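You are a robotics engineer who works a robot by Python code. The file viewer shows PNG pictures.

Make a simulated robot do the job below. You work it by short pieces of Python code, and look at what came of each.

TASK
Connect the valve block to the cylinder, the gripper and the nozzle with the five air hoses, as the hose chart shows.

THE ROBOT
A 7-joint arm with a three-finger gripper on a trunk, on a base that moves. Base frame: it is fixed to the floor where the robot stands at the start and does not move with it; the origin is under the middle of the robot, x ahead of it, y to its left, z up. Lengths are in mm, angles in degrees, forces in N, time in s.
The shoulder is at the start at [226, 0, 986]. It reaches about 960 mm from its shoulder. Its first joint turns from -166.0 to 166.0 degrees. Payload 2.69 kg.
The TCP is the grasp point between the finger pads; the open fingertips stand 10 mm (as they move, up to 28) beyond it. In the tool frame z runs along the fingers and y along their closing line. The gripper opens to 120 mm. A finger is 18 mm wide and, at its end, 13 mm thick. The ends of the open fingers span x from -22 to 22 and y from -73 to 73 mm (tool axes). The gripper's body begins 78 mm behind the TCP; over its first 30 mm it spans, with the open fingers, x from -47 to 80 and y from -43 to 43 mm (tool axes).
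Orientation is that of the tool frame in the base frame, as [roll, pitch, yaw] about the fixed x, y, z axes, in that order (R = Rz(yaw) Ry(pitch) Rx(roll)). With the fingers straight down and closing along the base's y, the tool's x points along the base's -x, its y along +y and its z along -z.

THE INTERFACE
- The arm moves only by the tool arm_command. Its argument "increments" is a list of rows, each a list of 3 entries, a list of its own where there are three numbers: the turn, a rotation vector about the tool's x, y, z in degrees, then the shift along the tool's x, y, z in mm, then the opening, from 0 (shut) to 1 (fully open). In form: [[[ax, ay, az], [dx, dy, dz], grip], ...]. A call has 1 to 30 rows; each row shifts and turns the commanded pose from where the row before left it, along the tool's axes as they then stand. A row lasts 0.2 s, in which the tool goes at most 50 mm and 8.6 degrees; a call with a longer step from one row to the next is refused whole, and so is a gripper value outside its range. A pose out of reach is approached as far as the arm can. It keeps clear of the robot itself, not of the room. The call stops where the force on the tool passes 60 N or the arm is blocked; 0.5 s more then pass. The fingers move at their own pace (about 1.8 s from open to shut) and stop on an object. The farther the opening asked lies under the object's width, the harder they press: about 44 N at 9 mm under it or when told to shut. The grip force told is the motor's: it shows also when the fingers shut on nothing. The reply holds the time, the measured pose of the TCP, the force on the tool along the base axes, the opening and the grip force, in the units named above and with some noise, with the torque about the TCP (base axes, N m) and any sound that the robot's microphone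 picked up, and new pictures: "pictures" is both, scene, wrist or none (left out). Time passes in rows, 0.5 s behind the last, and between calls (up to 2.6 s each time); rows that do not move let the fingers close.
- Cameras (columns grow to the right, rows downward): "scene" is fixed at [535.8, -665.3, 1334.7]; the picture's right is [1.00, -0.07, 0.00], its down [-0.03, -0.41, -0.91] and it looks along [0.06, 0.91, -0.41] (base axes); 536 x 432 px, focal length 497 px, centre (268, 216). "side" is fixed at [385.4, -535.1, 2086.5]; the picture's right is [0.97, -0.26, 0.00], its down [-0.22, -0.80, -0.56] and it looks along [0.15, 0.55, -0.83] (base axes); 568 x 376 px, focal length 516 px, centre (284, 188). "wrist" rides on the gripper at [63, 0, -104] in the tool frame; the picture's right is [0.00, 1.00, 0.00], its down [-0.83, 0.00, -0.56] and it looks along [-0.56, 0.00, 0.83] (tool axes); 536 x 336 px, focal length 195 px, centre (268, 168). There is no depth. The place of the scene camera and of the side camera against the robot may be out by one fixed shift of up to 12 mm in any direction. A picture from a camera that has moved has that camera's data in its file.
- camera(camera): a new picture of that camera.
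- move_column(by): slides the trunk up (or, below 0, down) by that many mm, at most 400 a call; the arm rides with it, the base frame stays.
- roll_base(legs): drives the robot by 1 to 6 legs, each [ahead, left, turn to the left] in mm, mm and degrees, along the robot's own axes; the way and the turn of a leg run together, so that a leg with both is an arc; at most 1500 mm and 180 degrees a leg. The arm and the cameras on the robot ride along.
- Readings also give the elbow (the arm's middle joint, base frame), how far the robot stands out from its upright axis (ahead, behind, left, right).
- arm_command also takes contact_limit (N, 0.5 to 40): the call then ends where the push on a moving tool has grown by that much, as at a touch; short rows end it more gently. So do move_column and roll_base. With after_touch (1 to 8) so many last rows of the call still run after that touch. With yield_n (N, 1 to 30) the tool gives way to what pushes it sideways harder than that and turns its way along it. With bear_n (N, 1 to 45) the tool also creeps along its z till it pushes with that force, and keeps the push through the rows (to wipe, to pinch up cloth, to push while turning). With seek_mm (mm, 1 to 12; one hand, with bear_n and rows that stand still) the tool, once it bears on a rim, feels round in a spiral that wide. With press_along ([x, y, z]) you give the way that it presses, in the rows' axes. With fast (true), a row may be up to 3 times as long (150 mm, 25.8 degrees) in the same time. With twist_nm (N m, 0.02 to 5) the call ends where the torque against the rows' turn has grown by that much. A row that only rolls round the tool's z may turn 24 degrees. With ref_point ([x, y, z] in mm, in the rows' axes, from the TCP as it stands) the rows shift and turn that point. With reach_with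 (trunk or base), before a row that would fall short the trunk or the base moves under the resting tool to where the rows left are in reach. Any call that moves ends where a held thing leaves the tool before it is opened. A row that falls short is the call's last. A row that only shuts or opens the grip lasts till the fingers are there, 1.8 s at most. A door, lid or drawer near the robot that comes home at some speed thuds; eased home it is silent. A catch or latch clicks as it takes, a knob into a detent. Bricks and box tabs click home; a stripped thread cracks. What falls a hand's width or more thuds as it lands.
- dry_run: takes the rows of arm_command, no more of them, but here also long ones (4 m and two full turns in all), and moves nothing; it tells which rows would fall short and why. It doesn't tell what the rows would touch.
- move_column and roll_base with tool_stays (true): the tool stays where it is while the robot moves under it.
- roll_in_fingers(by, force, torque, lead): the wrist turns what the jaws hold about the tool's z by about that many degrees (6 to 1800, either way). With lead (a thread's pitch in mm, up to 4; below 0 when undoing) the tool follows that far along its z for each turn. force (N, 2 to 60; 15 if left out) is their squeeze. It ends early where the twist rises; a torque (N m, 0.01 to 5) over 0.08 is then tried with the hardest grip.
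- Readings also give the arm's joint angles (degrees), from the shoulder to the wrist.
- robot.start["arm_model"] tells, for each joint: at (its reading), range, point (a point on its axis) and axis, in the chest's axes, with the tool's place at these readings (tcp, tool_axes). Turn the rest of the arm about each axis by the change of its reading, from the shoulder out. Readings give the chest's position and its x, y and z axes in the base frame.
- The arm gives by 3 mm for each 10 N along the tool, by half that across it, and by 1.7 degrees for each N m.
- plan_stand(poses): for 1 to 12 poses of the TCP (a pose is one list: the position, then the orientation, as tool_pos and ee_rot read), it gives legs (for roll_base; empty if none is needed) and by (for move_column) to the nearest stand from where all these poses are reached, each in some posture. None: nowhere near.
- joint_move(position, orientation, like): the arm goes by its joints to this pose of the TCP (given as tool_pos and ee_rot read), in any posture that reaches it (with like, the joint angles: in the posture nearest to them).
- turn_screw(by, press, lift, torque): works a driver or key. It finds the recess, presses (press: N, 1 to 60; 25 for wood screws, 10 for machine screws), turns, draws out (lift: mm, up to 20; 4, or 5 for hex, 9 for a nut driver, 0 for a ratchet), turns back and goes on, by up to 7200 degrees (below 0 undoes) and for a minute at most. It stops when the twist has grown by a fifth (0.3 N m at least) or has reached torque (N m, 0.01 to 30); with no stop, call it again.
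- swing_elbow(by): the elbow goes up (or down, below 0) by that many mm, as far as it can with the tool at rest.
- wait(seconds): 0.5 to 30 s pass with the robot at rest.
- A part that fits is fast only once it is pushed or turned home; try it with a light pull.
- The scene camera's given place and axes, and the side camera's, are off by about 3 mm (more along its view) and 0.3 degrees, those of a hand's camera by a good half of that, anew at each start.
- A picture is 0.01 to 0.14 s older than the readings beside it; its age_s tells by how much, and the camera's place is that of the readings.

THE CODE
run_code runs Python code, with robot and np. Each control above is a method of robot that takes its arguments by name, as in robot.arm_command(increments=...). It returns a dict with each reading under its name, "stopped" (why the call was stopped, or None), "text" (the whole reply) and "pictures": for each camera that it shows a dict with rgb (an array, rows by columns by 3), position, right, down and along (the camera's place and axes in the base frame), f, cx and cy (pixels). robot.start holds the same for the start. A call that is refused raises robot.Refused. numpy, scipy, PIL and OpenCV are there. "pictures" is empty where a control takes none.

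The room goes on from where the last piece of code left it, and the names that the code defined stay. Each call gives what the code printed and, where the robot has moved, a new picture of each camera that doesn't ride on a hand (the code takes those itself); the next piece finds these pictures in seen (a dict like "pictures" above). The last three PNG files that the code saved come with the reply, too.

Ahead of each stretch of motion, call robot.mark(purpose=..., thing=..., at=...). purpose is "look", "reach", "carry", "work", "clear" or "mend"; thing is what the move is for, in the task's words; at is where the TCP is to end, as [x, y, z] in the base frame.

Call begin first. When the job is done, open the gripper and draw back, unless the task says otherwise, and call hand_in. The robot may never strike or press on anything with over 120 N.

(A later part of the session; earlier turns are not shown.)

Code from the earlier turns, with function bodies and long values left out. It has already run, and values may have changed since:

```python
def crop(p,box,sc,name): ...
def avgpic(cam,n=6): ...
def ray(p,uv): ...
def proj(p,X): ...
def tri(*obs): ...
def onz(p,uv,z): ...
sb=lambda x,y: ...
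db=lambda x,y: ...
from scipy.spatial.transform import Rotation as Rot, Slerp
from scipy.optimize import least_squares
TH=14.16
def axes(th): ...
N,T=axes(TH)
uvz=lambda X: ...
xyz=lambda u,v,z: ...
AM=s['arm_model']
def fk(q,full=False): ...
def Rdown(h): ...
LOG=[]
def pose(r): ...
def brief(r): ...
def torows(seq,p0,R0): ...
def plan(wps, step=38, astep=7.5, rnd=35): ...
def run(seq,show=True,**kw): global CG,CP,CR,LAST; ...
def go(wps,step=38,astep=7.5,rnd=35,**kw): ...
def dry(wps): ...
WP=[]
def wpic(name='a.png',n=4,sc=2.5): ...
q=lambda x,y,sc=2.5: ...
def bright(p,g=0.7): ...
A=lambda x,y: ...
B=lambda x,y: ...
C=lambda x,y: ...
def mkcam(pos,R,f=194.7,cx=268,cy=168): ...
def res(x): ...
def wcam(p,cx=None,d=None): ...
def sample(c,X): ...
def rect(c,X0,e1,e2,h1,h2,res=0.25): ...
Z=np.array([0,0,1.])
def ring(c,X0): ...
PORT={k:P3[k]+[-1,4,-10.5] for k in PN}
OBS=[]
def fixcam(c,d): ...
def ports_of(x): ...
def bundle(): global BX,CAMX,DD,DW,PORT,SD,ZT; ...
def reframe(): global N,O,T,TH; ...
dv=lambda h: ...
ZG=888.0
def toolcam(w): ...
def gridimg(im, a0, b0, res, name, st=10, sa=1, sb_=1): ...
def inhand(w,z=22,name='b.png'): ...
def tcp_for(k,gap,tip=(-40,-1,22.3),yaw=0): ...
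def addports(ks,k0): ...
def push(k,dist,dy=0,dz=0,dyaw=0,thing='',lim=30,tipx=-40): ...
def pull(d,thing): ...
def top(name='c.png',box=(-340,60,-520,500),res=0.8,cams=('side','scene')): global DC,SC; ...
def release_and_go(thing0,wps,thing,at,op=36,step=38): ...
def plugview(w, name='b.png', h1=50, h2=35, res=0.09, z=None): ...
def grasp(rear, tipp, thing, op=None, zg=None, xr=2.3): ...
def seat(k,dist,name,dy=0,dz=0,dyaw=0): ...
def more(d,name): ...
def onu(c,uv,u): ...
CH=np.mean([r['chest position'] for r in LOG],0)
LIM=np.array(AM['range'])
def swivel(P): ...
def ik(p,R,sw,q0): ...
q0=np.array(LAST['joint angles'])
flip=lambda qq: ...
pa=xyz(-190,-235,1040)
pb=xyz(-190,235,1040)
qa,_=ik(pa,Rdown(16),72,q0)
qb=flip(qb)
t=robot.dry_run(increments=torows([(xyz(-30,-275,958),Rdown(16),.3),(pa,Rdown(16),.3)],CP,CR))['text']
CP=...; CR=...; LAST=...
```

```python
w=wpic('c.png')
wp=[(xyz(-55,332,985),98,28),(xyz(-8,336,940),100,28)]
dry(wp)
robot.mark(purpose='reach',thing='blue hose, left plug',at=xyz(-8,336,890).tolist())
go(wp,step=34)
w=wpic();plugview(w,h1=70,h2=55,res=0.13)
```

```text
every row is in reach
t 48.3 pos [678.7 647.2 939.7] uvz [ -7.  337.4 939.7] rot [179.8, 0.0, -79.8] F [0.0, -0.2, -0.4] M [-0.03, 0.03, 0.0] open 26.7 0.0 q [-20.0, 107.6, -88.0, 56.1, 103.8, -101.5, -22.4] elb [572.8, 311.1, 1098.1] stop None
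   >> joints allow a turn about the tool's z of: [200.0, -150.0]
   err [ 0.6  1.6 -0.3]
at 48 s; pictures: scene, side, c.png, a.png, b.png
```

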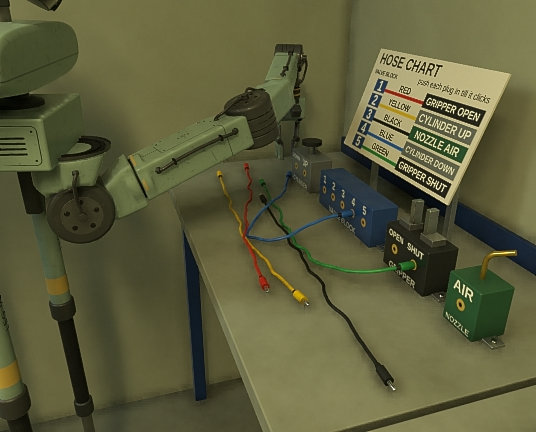

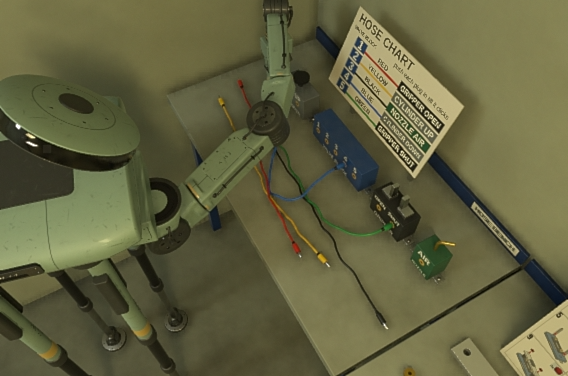

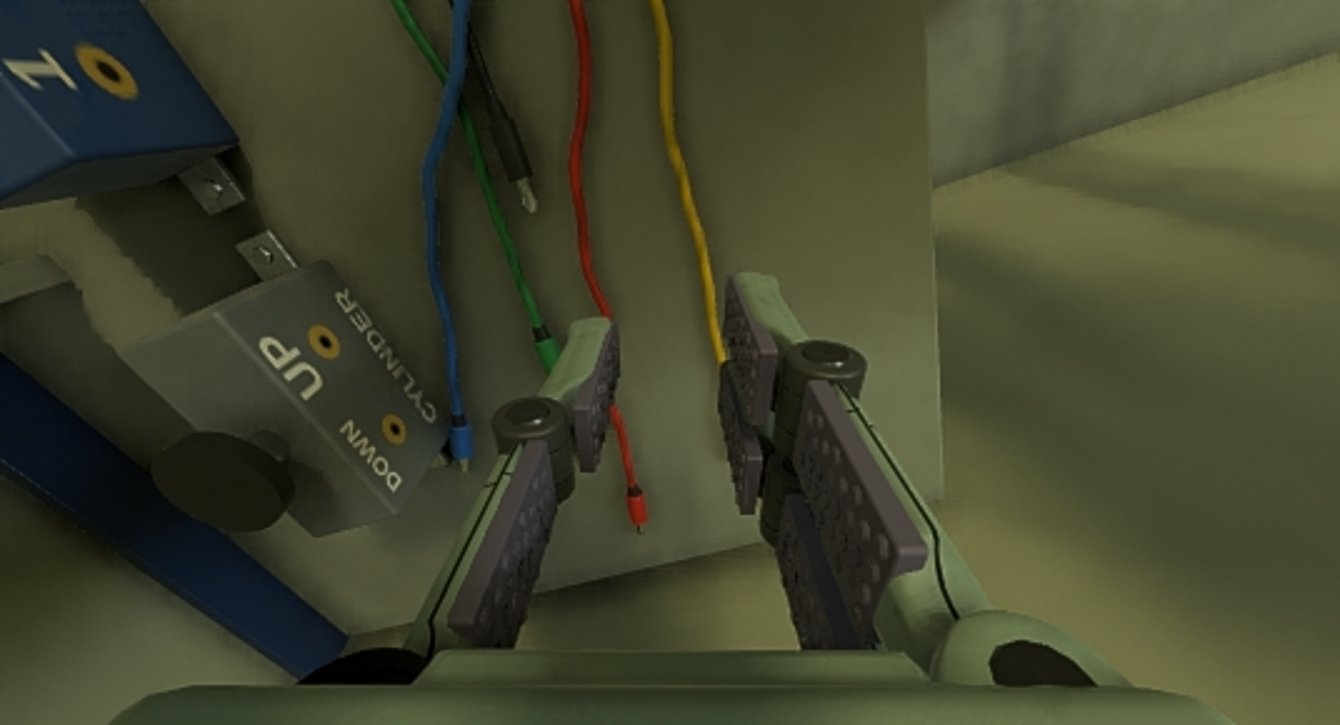

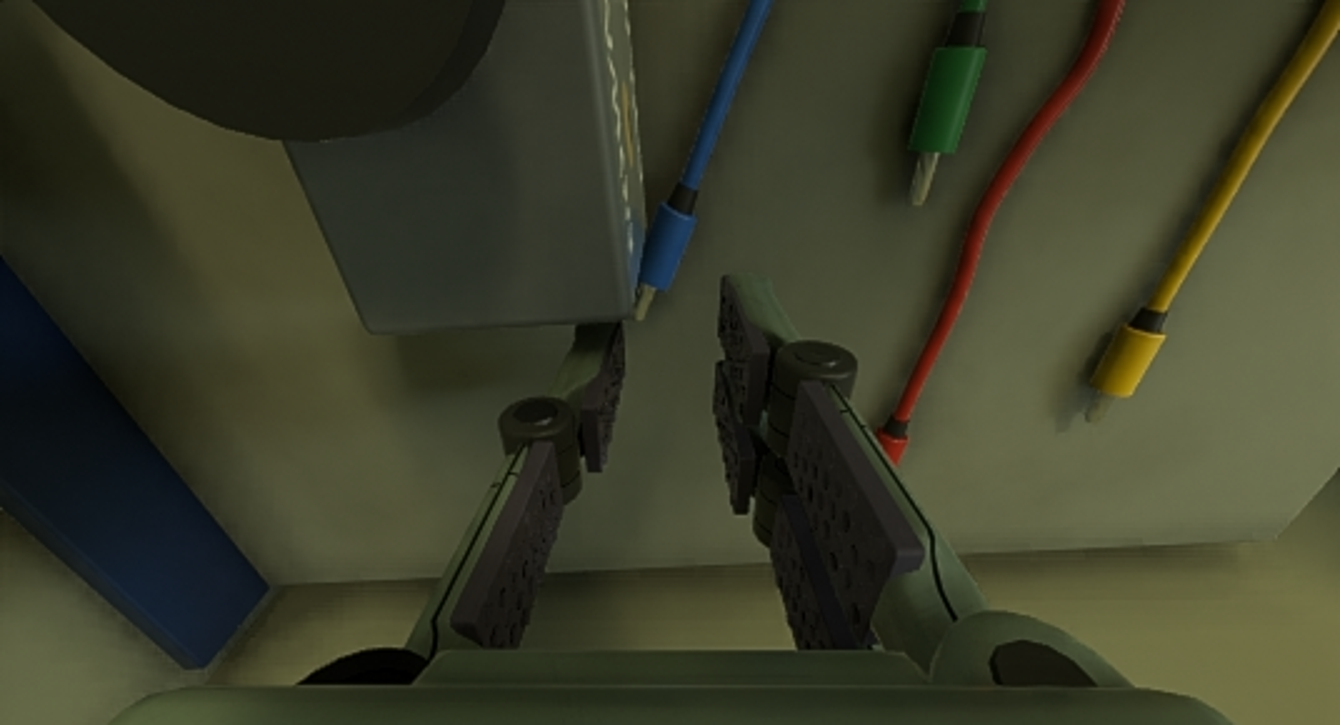

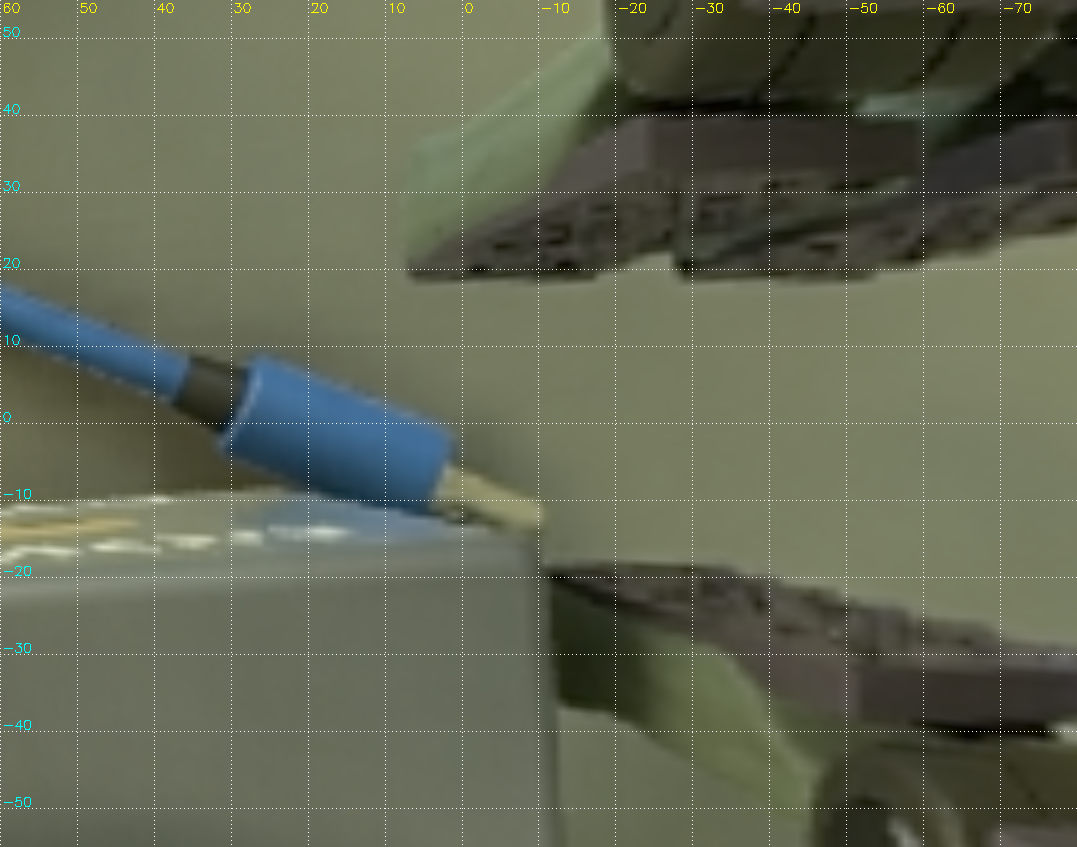

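```python
i=len(WP)-2
for k in ['UP','DOWN','1']:
    X,uv,pr=ring(wcam(WP[i]),PORT[k]);print(k,uvz(X)-uvz(PORT[k]),pr);OBS.append((i,k,uv))
robot.mark(purpose='reach',thing='blue hose, left plug',at=xyz(-6.5,330.5,891).tolist())
r=go([(xyz(-6.5,330.5,908),102,33),(xyz(-6.5,330.5,891),102,33)],step=16,rnd=10)
w=wpic('c.png')
if np.linalg.norm(r['ft_force'])<4:
    robot.mark(purpose='carry',thing='blue hose, left plug, clear of the cylinder',at=xyz(-46,326,889).tolist())
    go([(xyz(-17,330,890),102,19),(xyz(-46,326,889),100,19)],step=10,rnd=5)
    w=wpic();plugview(w)
```

```text
UP [-0.  -0.   0.7] [9.  3.3 1.1]
DOWN [-0.  -0.1  0.9] [9.  2.9 1.3]
1 [0.  0.1 0.9] [8.9 3.8 0.9]
t 49.8 pos [680.9 640.9 893.8] uvz [ -6.4 330.8 893.8] rot [-180.0, 0.0, -78.2] F [0.6, -1.0, 3.5] M [0.0, -0.12, -0.03] open 32.7 0.0 q [-17.0, 104.3, -89.5, 62.1, 102.4, -97.1, -21.8] elb [587.2, 297.3, 1078.1] stop None
   >> joints allow a turn about the tool's z of: [200.0, -150.0]
   err [0.  0.3 2.8]
t 51.6 pos [642.6 626.6 889.7] uvz [-47.  326.2 889.7] rot [179.9, 0.1, -80.0] F [-0.5, 0.2, 0.5] M [0.02, 0.0, -0.01] open 18.9 0.0 q [-12.5, 105.1, -88.6, 73.9, 104.4, -95.3, -12.8] elb [591.7, 272.7, 1080.6] stop None
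   >> joints allow a turn about the tool's z of: [190.0, -160.0]
   err [-1.1 -0.   0.7]
at 52 s; pictures: scene, side, c.png, a.png, b.png
```

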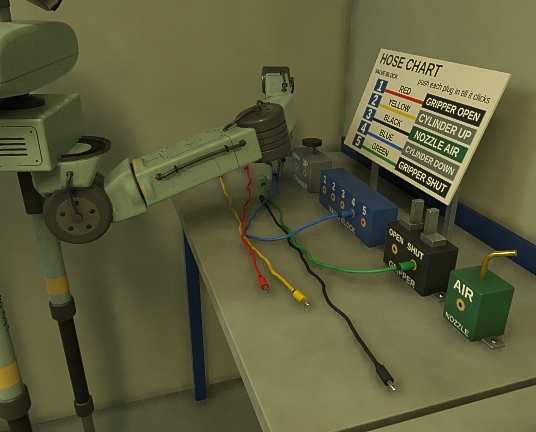

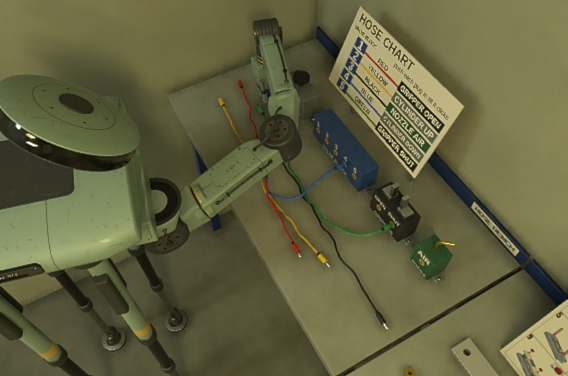

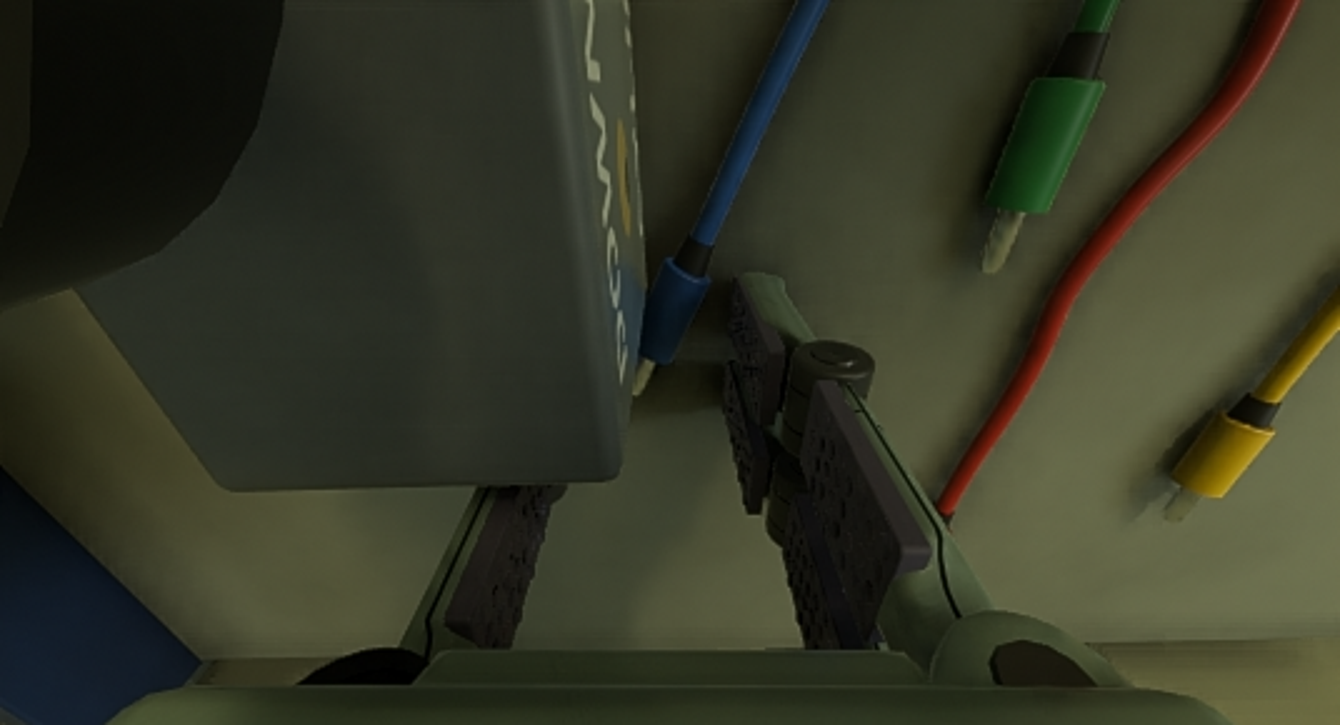

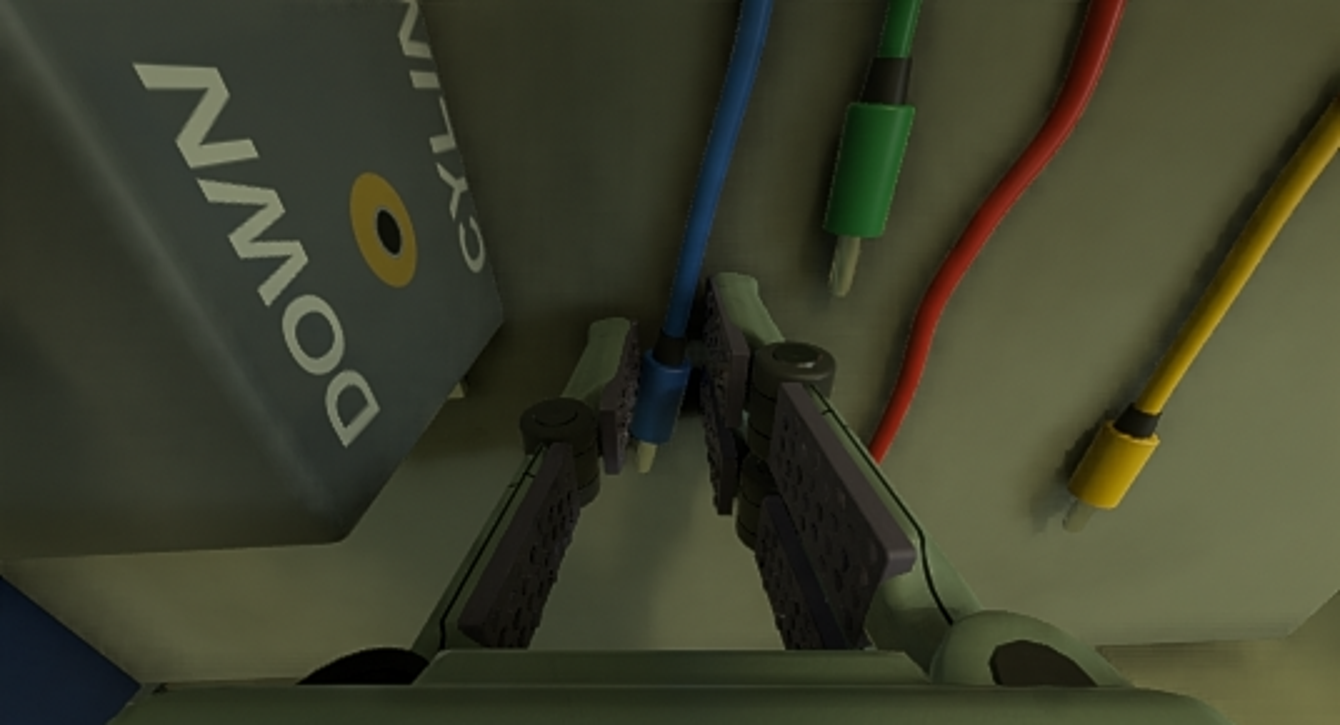

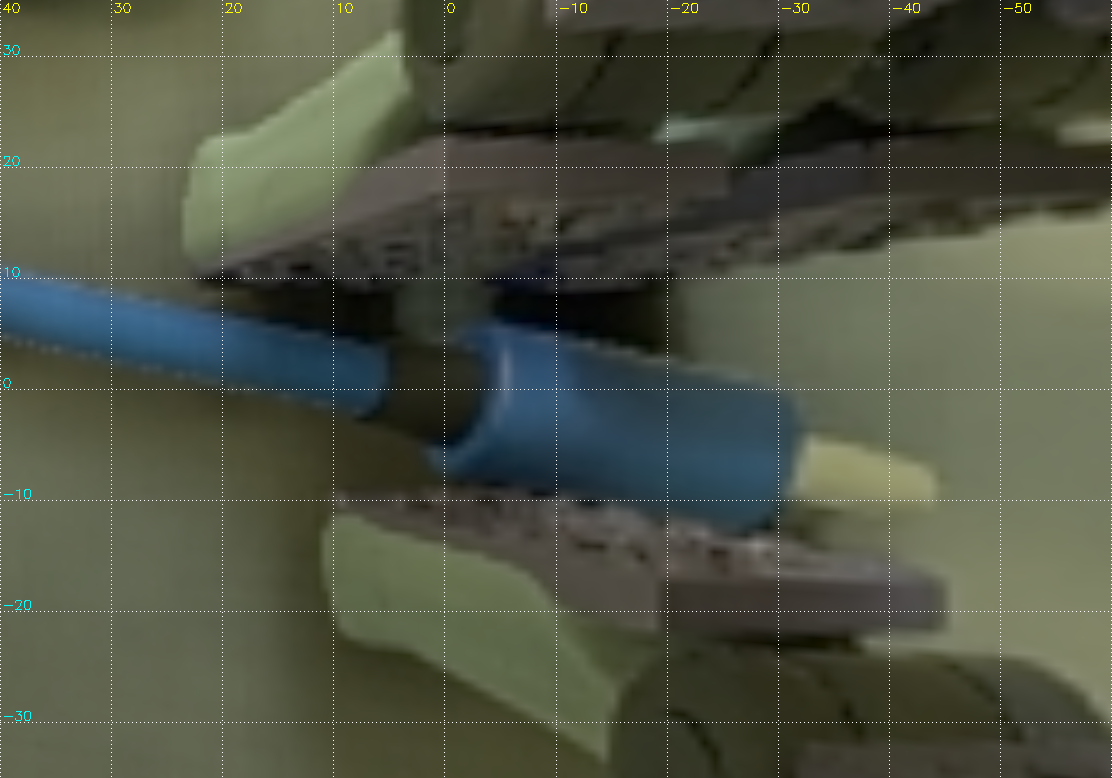

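```python
r=grasp((-1.5,-1.0),(-43,-7.5),'blue hose, left plug',xr=2.0)
w=wpic(None);inhand(w,22.7,'c.png')
```

```text
t 53.7 pos [643.8 631.  888.5] uvz [-44.8 330.2 888.5] rot [179.8, 0.2, -89.1] F [0.0, 0.3, -0.2] M [-0.02, 0.02, 0.0] open 14.2 43.5 q [-13.1, 105.1, -88.9, 73.0, 104.3, -95.3, -4.0] elb [594.0, 275.0, 1081.6] stop None
   >> joints allow a turn about the tool's z of: [180.0, -160.0]
   err [-0.6  0.7  0.5]
at 54 s; pictures: scene, side, c.png
```

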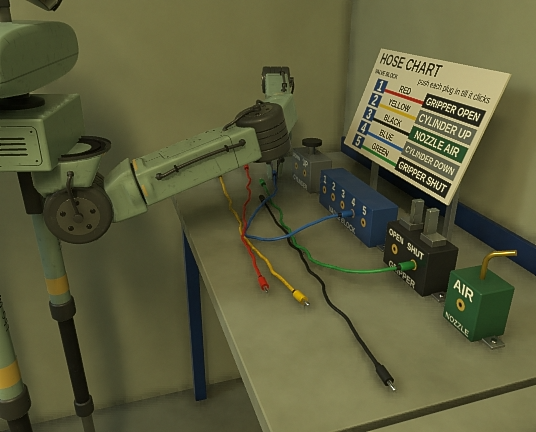

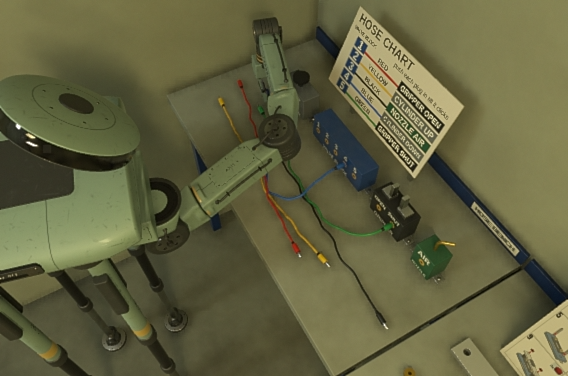

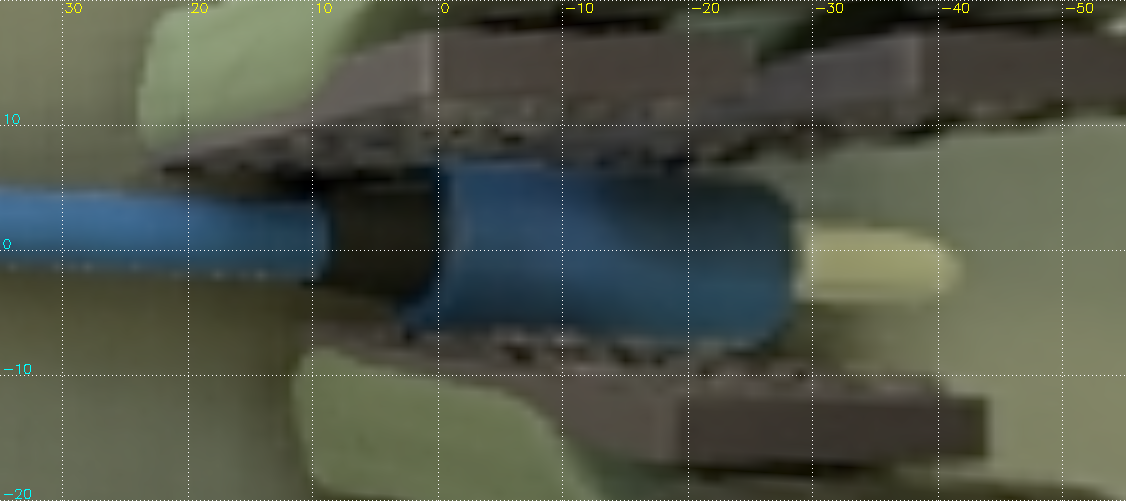

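```python
tgt=tcp_for('DOWN',8,(-40.5,-1.6,22.8),2.8)
robot.mark(purpose='carry',thing='blue hose, plug for CYLINDER DOWN',at=tgt.tolist())
go([(xyz(-47,318,908),86,None),(xyz(-51,277,926),55,None),(tgt,TH+2.8,None)],step=26,rnd=15)
w=wpic();inhand(w,22.8)
h=addports(['DOWN','1'],'DOWN')
```

```text
t 56.6 pos [652.7 580.1 925.5] uvz [-48.6 278.7 925.5] rot [180.0, -0.2, -163.1] F [0.2, 0.2, -0.5] M [0.04, -0.01, -0.01] open 14.2 43.9 q [-5.3, 110.9, -88.5, 79.0, 110.5, -95.3, 68.6] elb [591.4, 225.6, 1117.5] stop None
   >> joints allow a turn about the tool's z of: [110.0, -240.0]
   err [ 0.2 -1.1 -0. ]
DOWN [-0.  -1.   1.7] [8.9 4.  0.8] True
1 [ 0.  -0.7  1.1] [9.  3.8 0.9] True
ports [14.07, 0.04, 903.14, 249.74, -0.27, -245.32, -400.35, 48.0] zt 858.58 cam [62.3, -0.54, -102.35, 0.07, -0.15, -0.01, 27.71, 9.91] 
sig [0.06, 0.32, 0.56, 0.42, 0.28, 0.33, 0.44, 0.09, 0.81, 0.26, 0.22, 0.45, 0.07, 0.12, 0.06, 0.52, 0.4] rms 0.5219860465195633 [-1.1 -0.6 -8.1 -0.2 -0.2 -0.1] [ -1.4   2.6 -11.6  -0.    0.1  -0.1]
[[ 0.   0.   0.   0.  -0.   0. ]
 [ 0.   0.   0.   0.   0.   0. ]
 [ 0.  -0.   0.   0.  -0.   0. ]
 [-0.4  0.4 -0.4  0.   0.   0.1]]
hole in tool [-49.2, -1.89, 21.73] true-cmd [-0.2 -0.7 -0.4]
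at 57 s; pictures: scene, side, a.png, b.png
```

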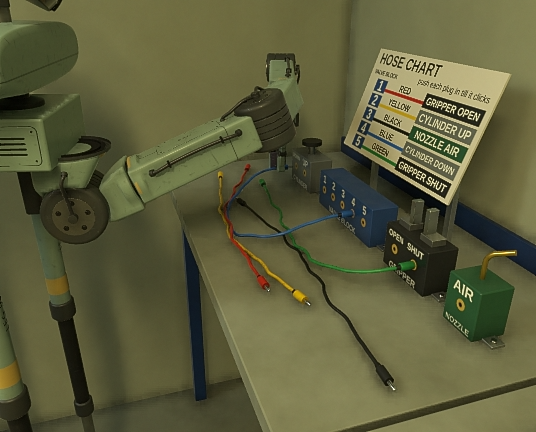

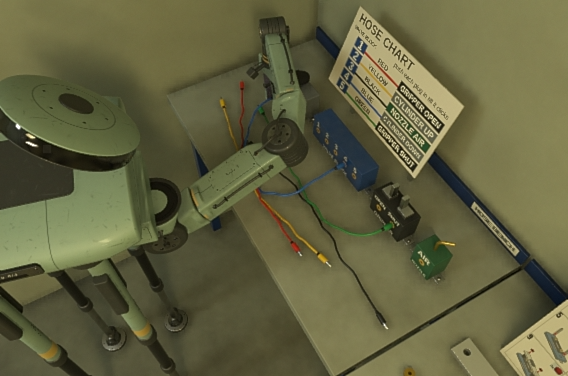

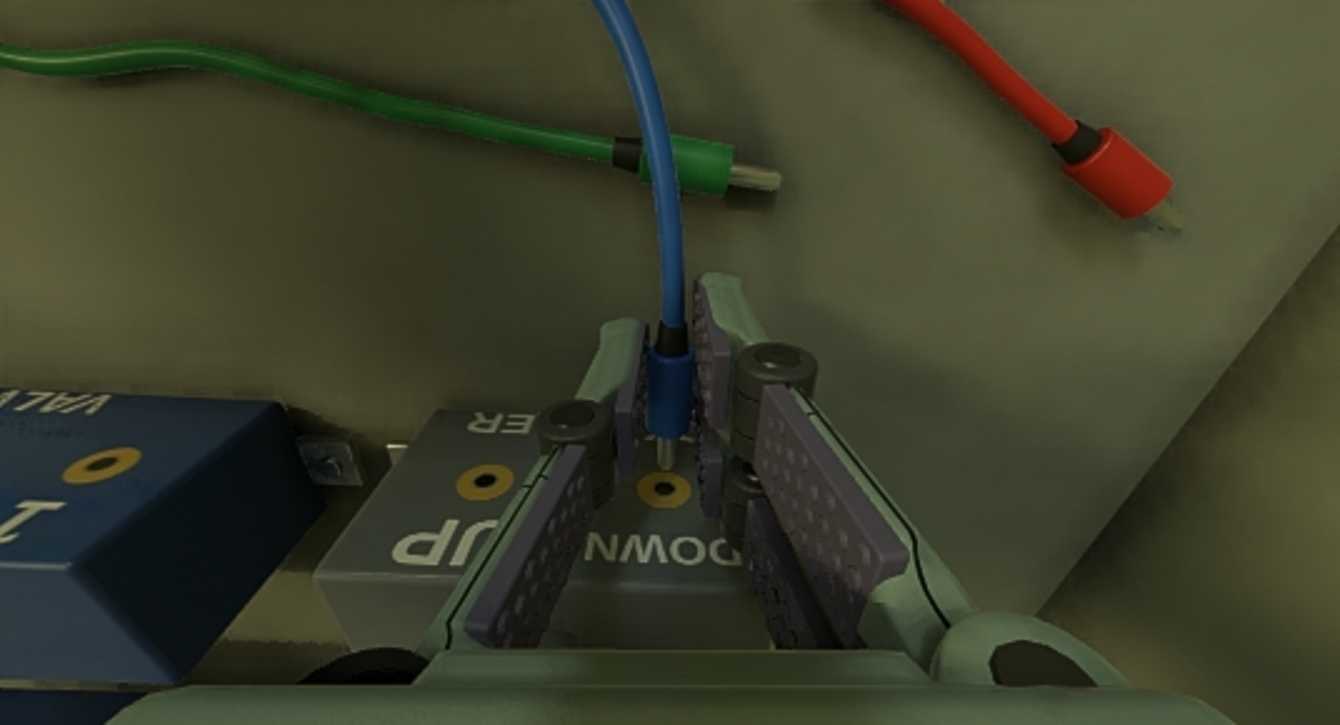

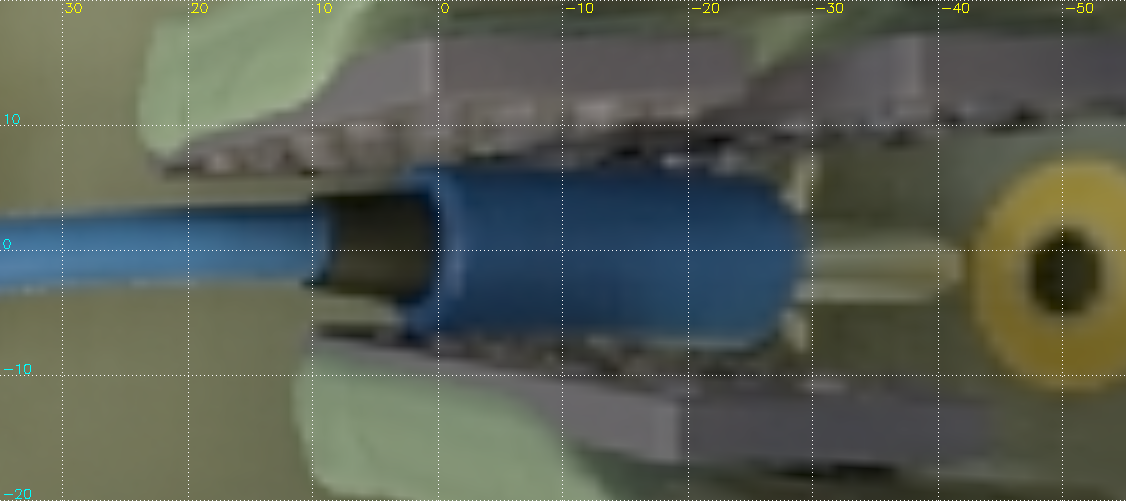

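```python
def seat(k,dist,name,dy=0,dz=0,dyaw=0):
    r=push(k,dist,dy=dy,dz=dz,dyaw=dyaw,thing=name)
    F=-np.array(r['ft_force'])@N
    if ('snap' in r['text'] or 'click' in r['text']) and not r['stopped']:
        r=pull(max(F,0)*0.34+2.6,'light pull: '+name);Fp=np.array(r['ft_force'])@N;print('push',F,'pull',Fp);return Fp>3
    return False
ok=seat('DOWN',30.5,'blue hose plug into CYLINDER DOWN',dy=0.1,dz=-0.7);print(ok)
w=wpic();inhand(w,23);top()
```

```text
t 58.7 pos [676.3 587.5 926.6] uvz [-24.2 280.3 926.6] rot [-179.6, -0.9, -162.9] F [-13.1, -7.9, -0.8] M [-0.14, 0.25, -0.12] open 14.2 43.8 q [-8.0, 109.7, -89.3, 71.6, 109.4, -97.4, 63.9] elb [589.6, 242.7, 1106.8] stop None
   >> joints allow a turn about the tool's z of: [110.0, -230.0]
   >> heard: snap
   err [-5.8 -1.2  0.4]
t 59.5 pos [676.3 587.6 926.7] uvz [-24.2 280.4 926.7] rot [-180.0, 0.1, -163.1] F [3.3, -0.1, -0.4] M [0.03, -0.07, -0.04] open 14.2 43.9 q [-7.2, 109.8, -88.9, 73.4, 108.7, -96.5, 65.0] elb [592.0, 239.1, 1107.5] stop None
   >> joints allow a turn about the tool's z of: [110.0, -240.0]
   err [1.6 0.7 0.5]
push 14.627221948134714 pull 3.1767511165442572
True
at 60 s; pictures: scene, side, a.png, b.png, c.png
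```

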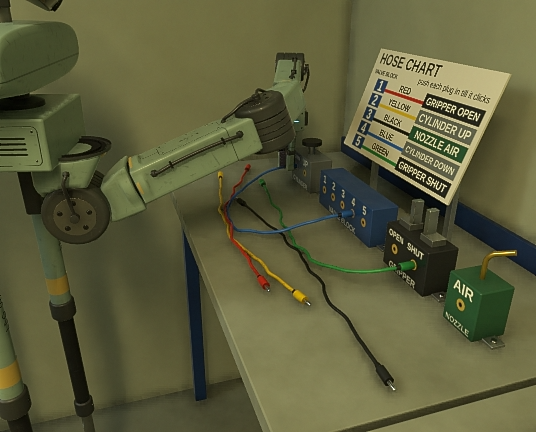

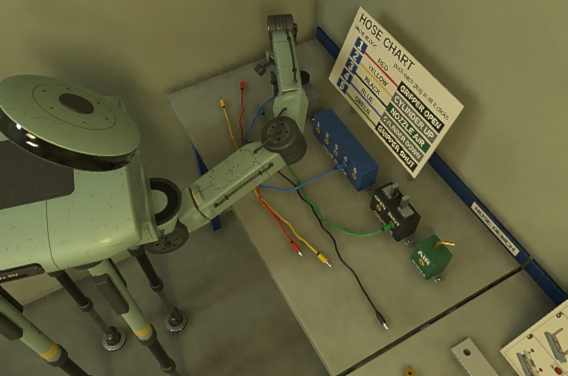

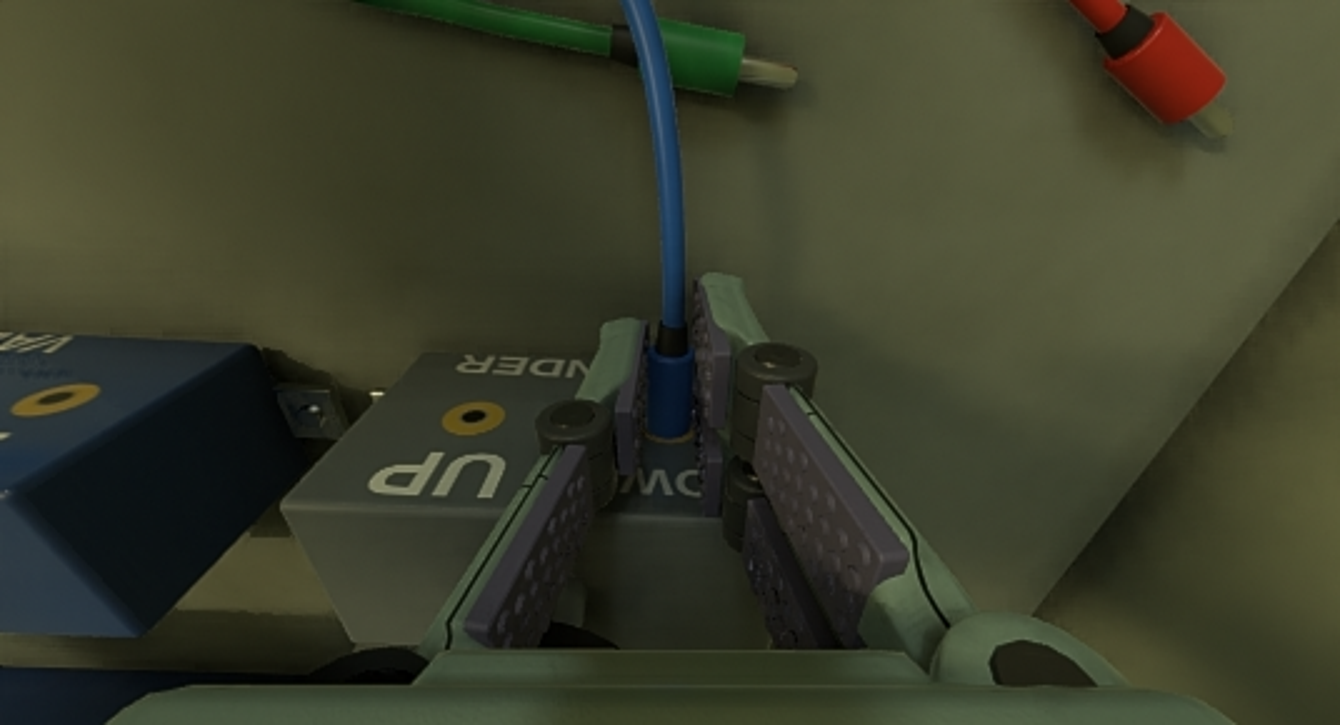

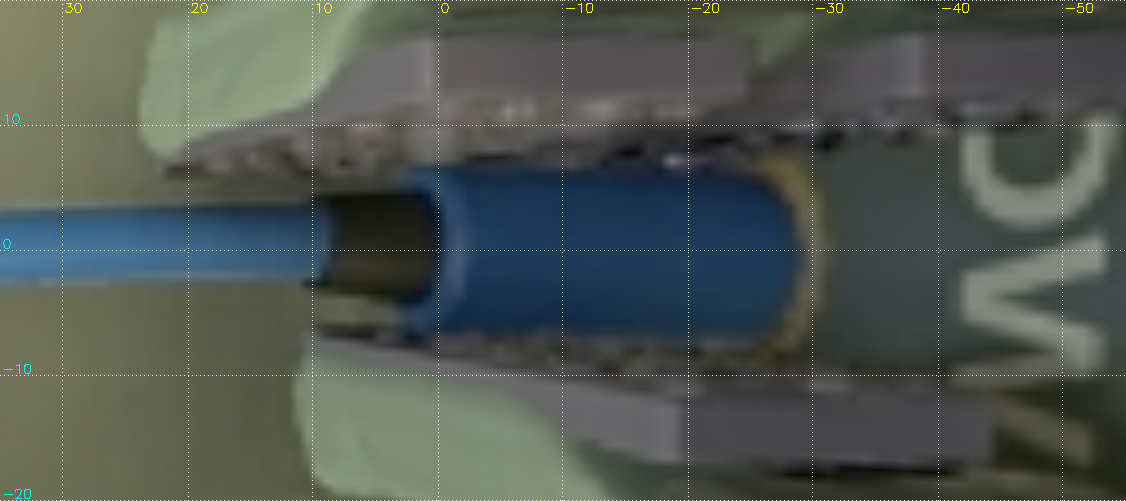

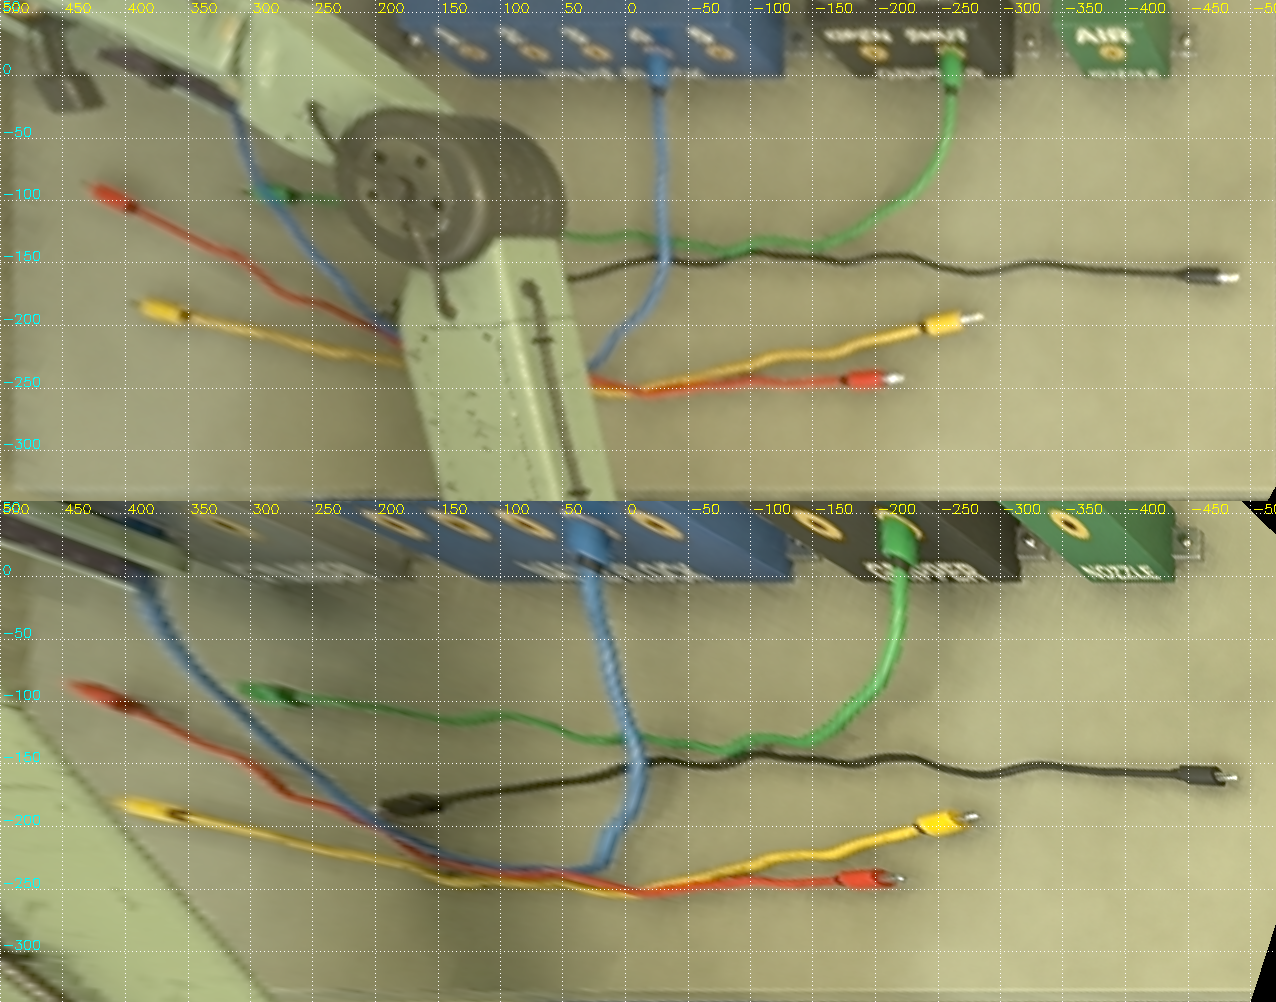

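```python
c=wcam(WP[-1]);print([uvz(onz(c,q(*a),ZT+7)) for a in [(612,42),(742,66),(798,77)]])
release_and_go('blue hose',[(xyz(-62,305,962),60,26),(xyz(-91,304,922),98,26)],'green hose, left plug',xyz(-95,273,ZG),op=26,step=30)
w=wpic();plugview(w,h1=70,h2=45,res=0.12)
```

```text
[array([-96.6, 260.8, 865.6]), array([-93.3, 296. , 865.6]), array([-91.8, 311.7, 865.6])]
t 64.4 pos [606.  593.4 922.8] uvz [-90.9 303.2 922.8] rot [-180.0, 0.2, -81.9] F [0.0, 0.4, -0.6] M [0.01, 0.03, 0.02] open 26.5 0.0 q [-7.1, 105.4, -81.3, 85.0, 104.8, -99.5, -3.6] elb [601.8, 237.5, 1086.8] stop None
   >> joints allow a turn about the tool's z of: [180.0, -170.0]
   err [ 0.3 -0.8  0.8]
at 64 s; pictures: scene, side, a.png, b.png
```

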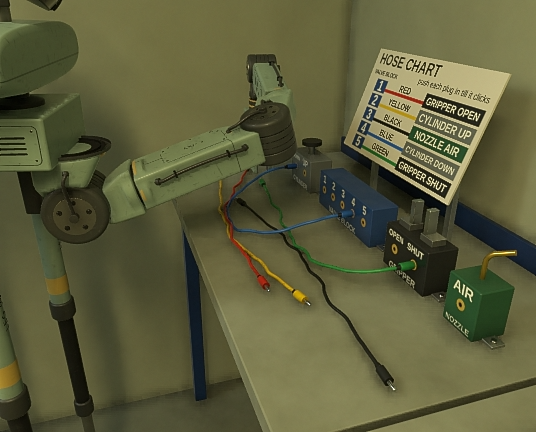

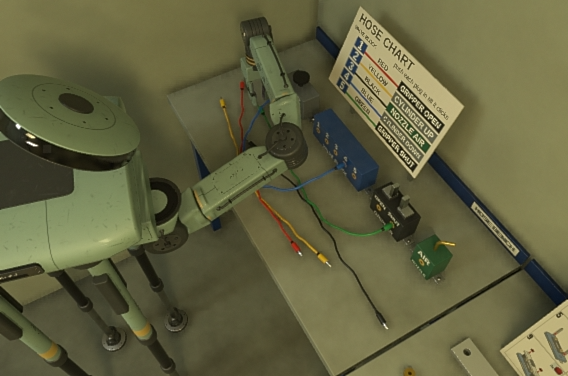

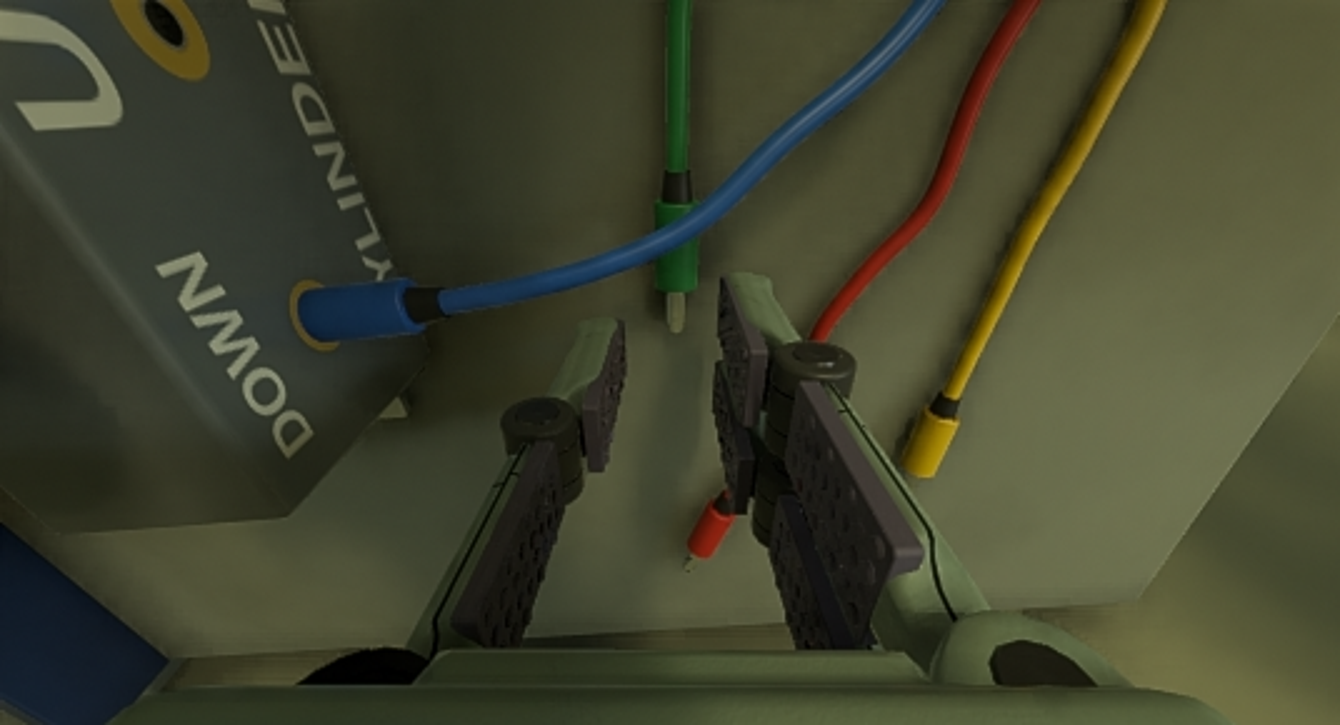

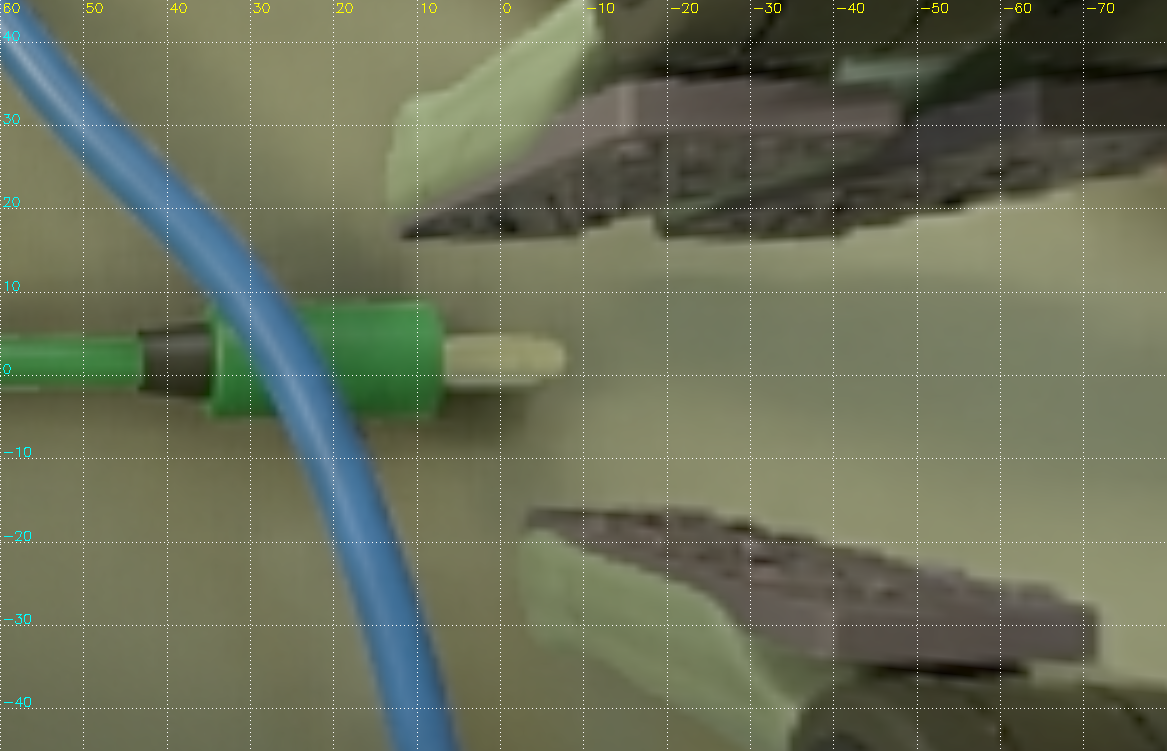

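```python
g=CP+CR@np.array([35.0-2.2,1.8,0]);g[2]=ZG;hh=98.3
m=CP+CR@np.array([3,2,0]);m[2]=ZG+3
robot.mark(purpose='reach',thing='green hose, left plug',at=g.tolist())
r=go([(m,hh,22),(g,hh,22)],step=14,rnd=10)
w=wpic('c.png');plugview(w)
```

```text
t 66.1 pos [609.2 562.4 888.8] uvz [-95.4 272.3 888.8] rot [-180.0, 0.1, -81.7] F [0.4, 3.1, 0.4] M [-0.04, 0.01, 0.08] open 22.3 0.0 q [-1.2, 103.0, -82.2, 92.8, 103.5, -96.8, -2.5] elb [608.7, 202.1, 1072.6] stop None
   >> joints allow a turn about the tool's z of: [180.0, -170.0]
   err [0.7 0.9 0.8]
at 66 s; pictures: scene, side, c.png, b.png
```

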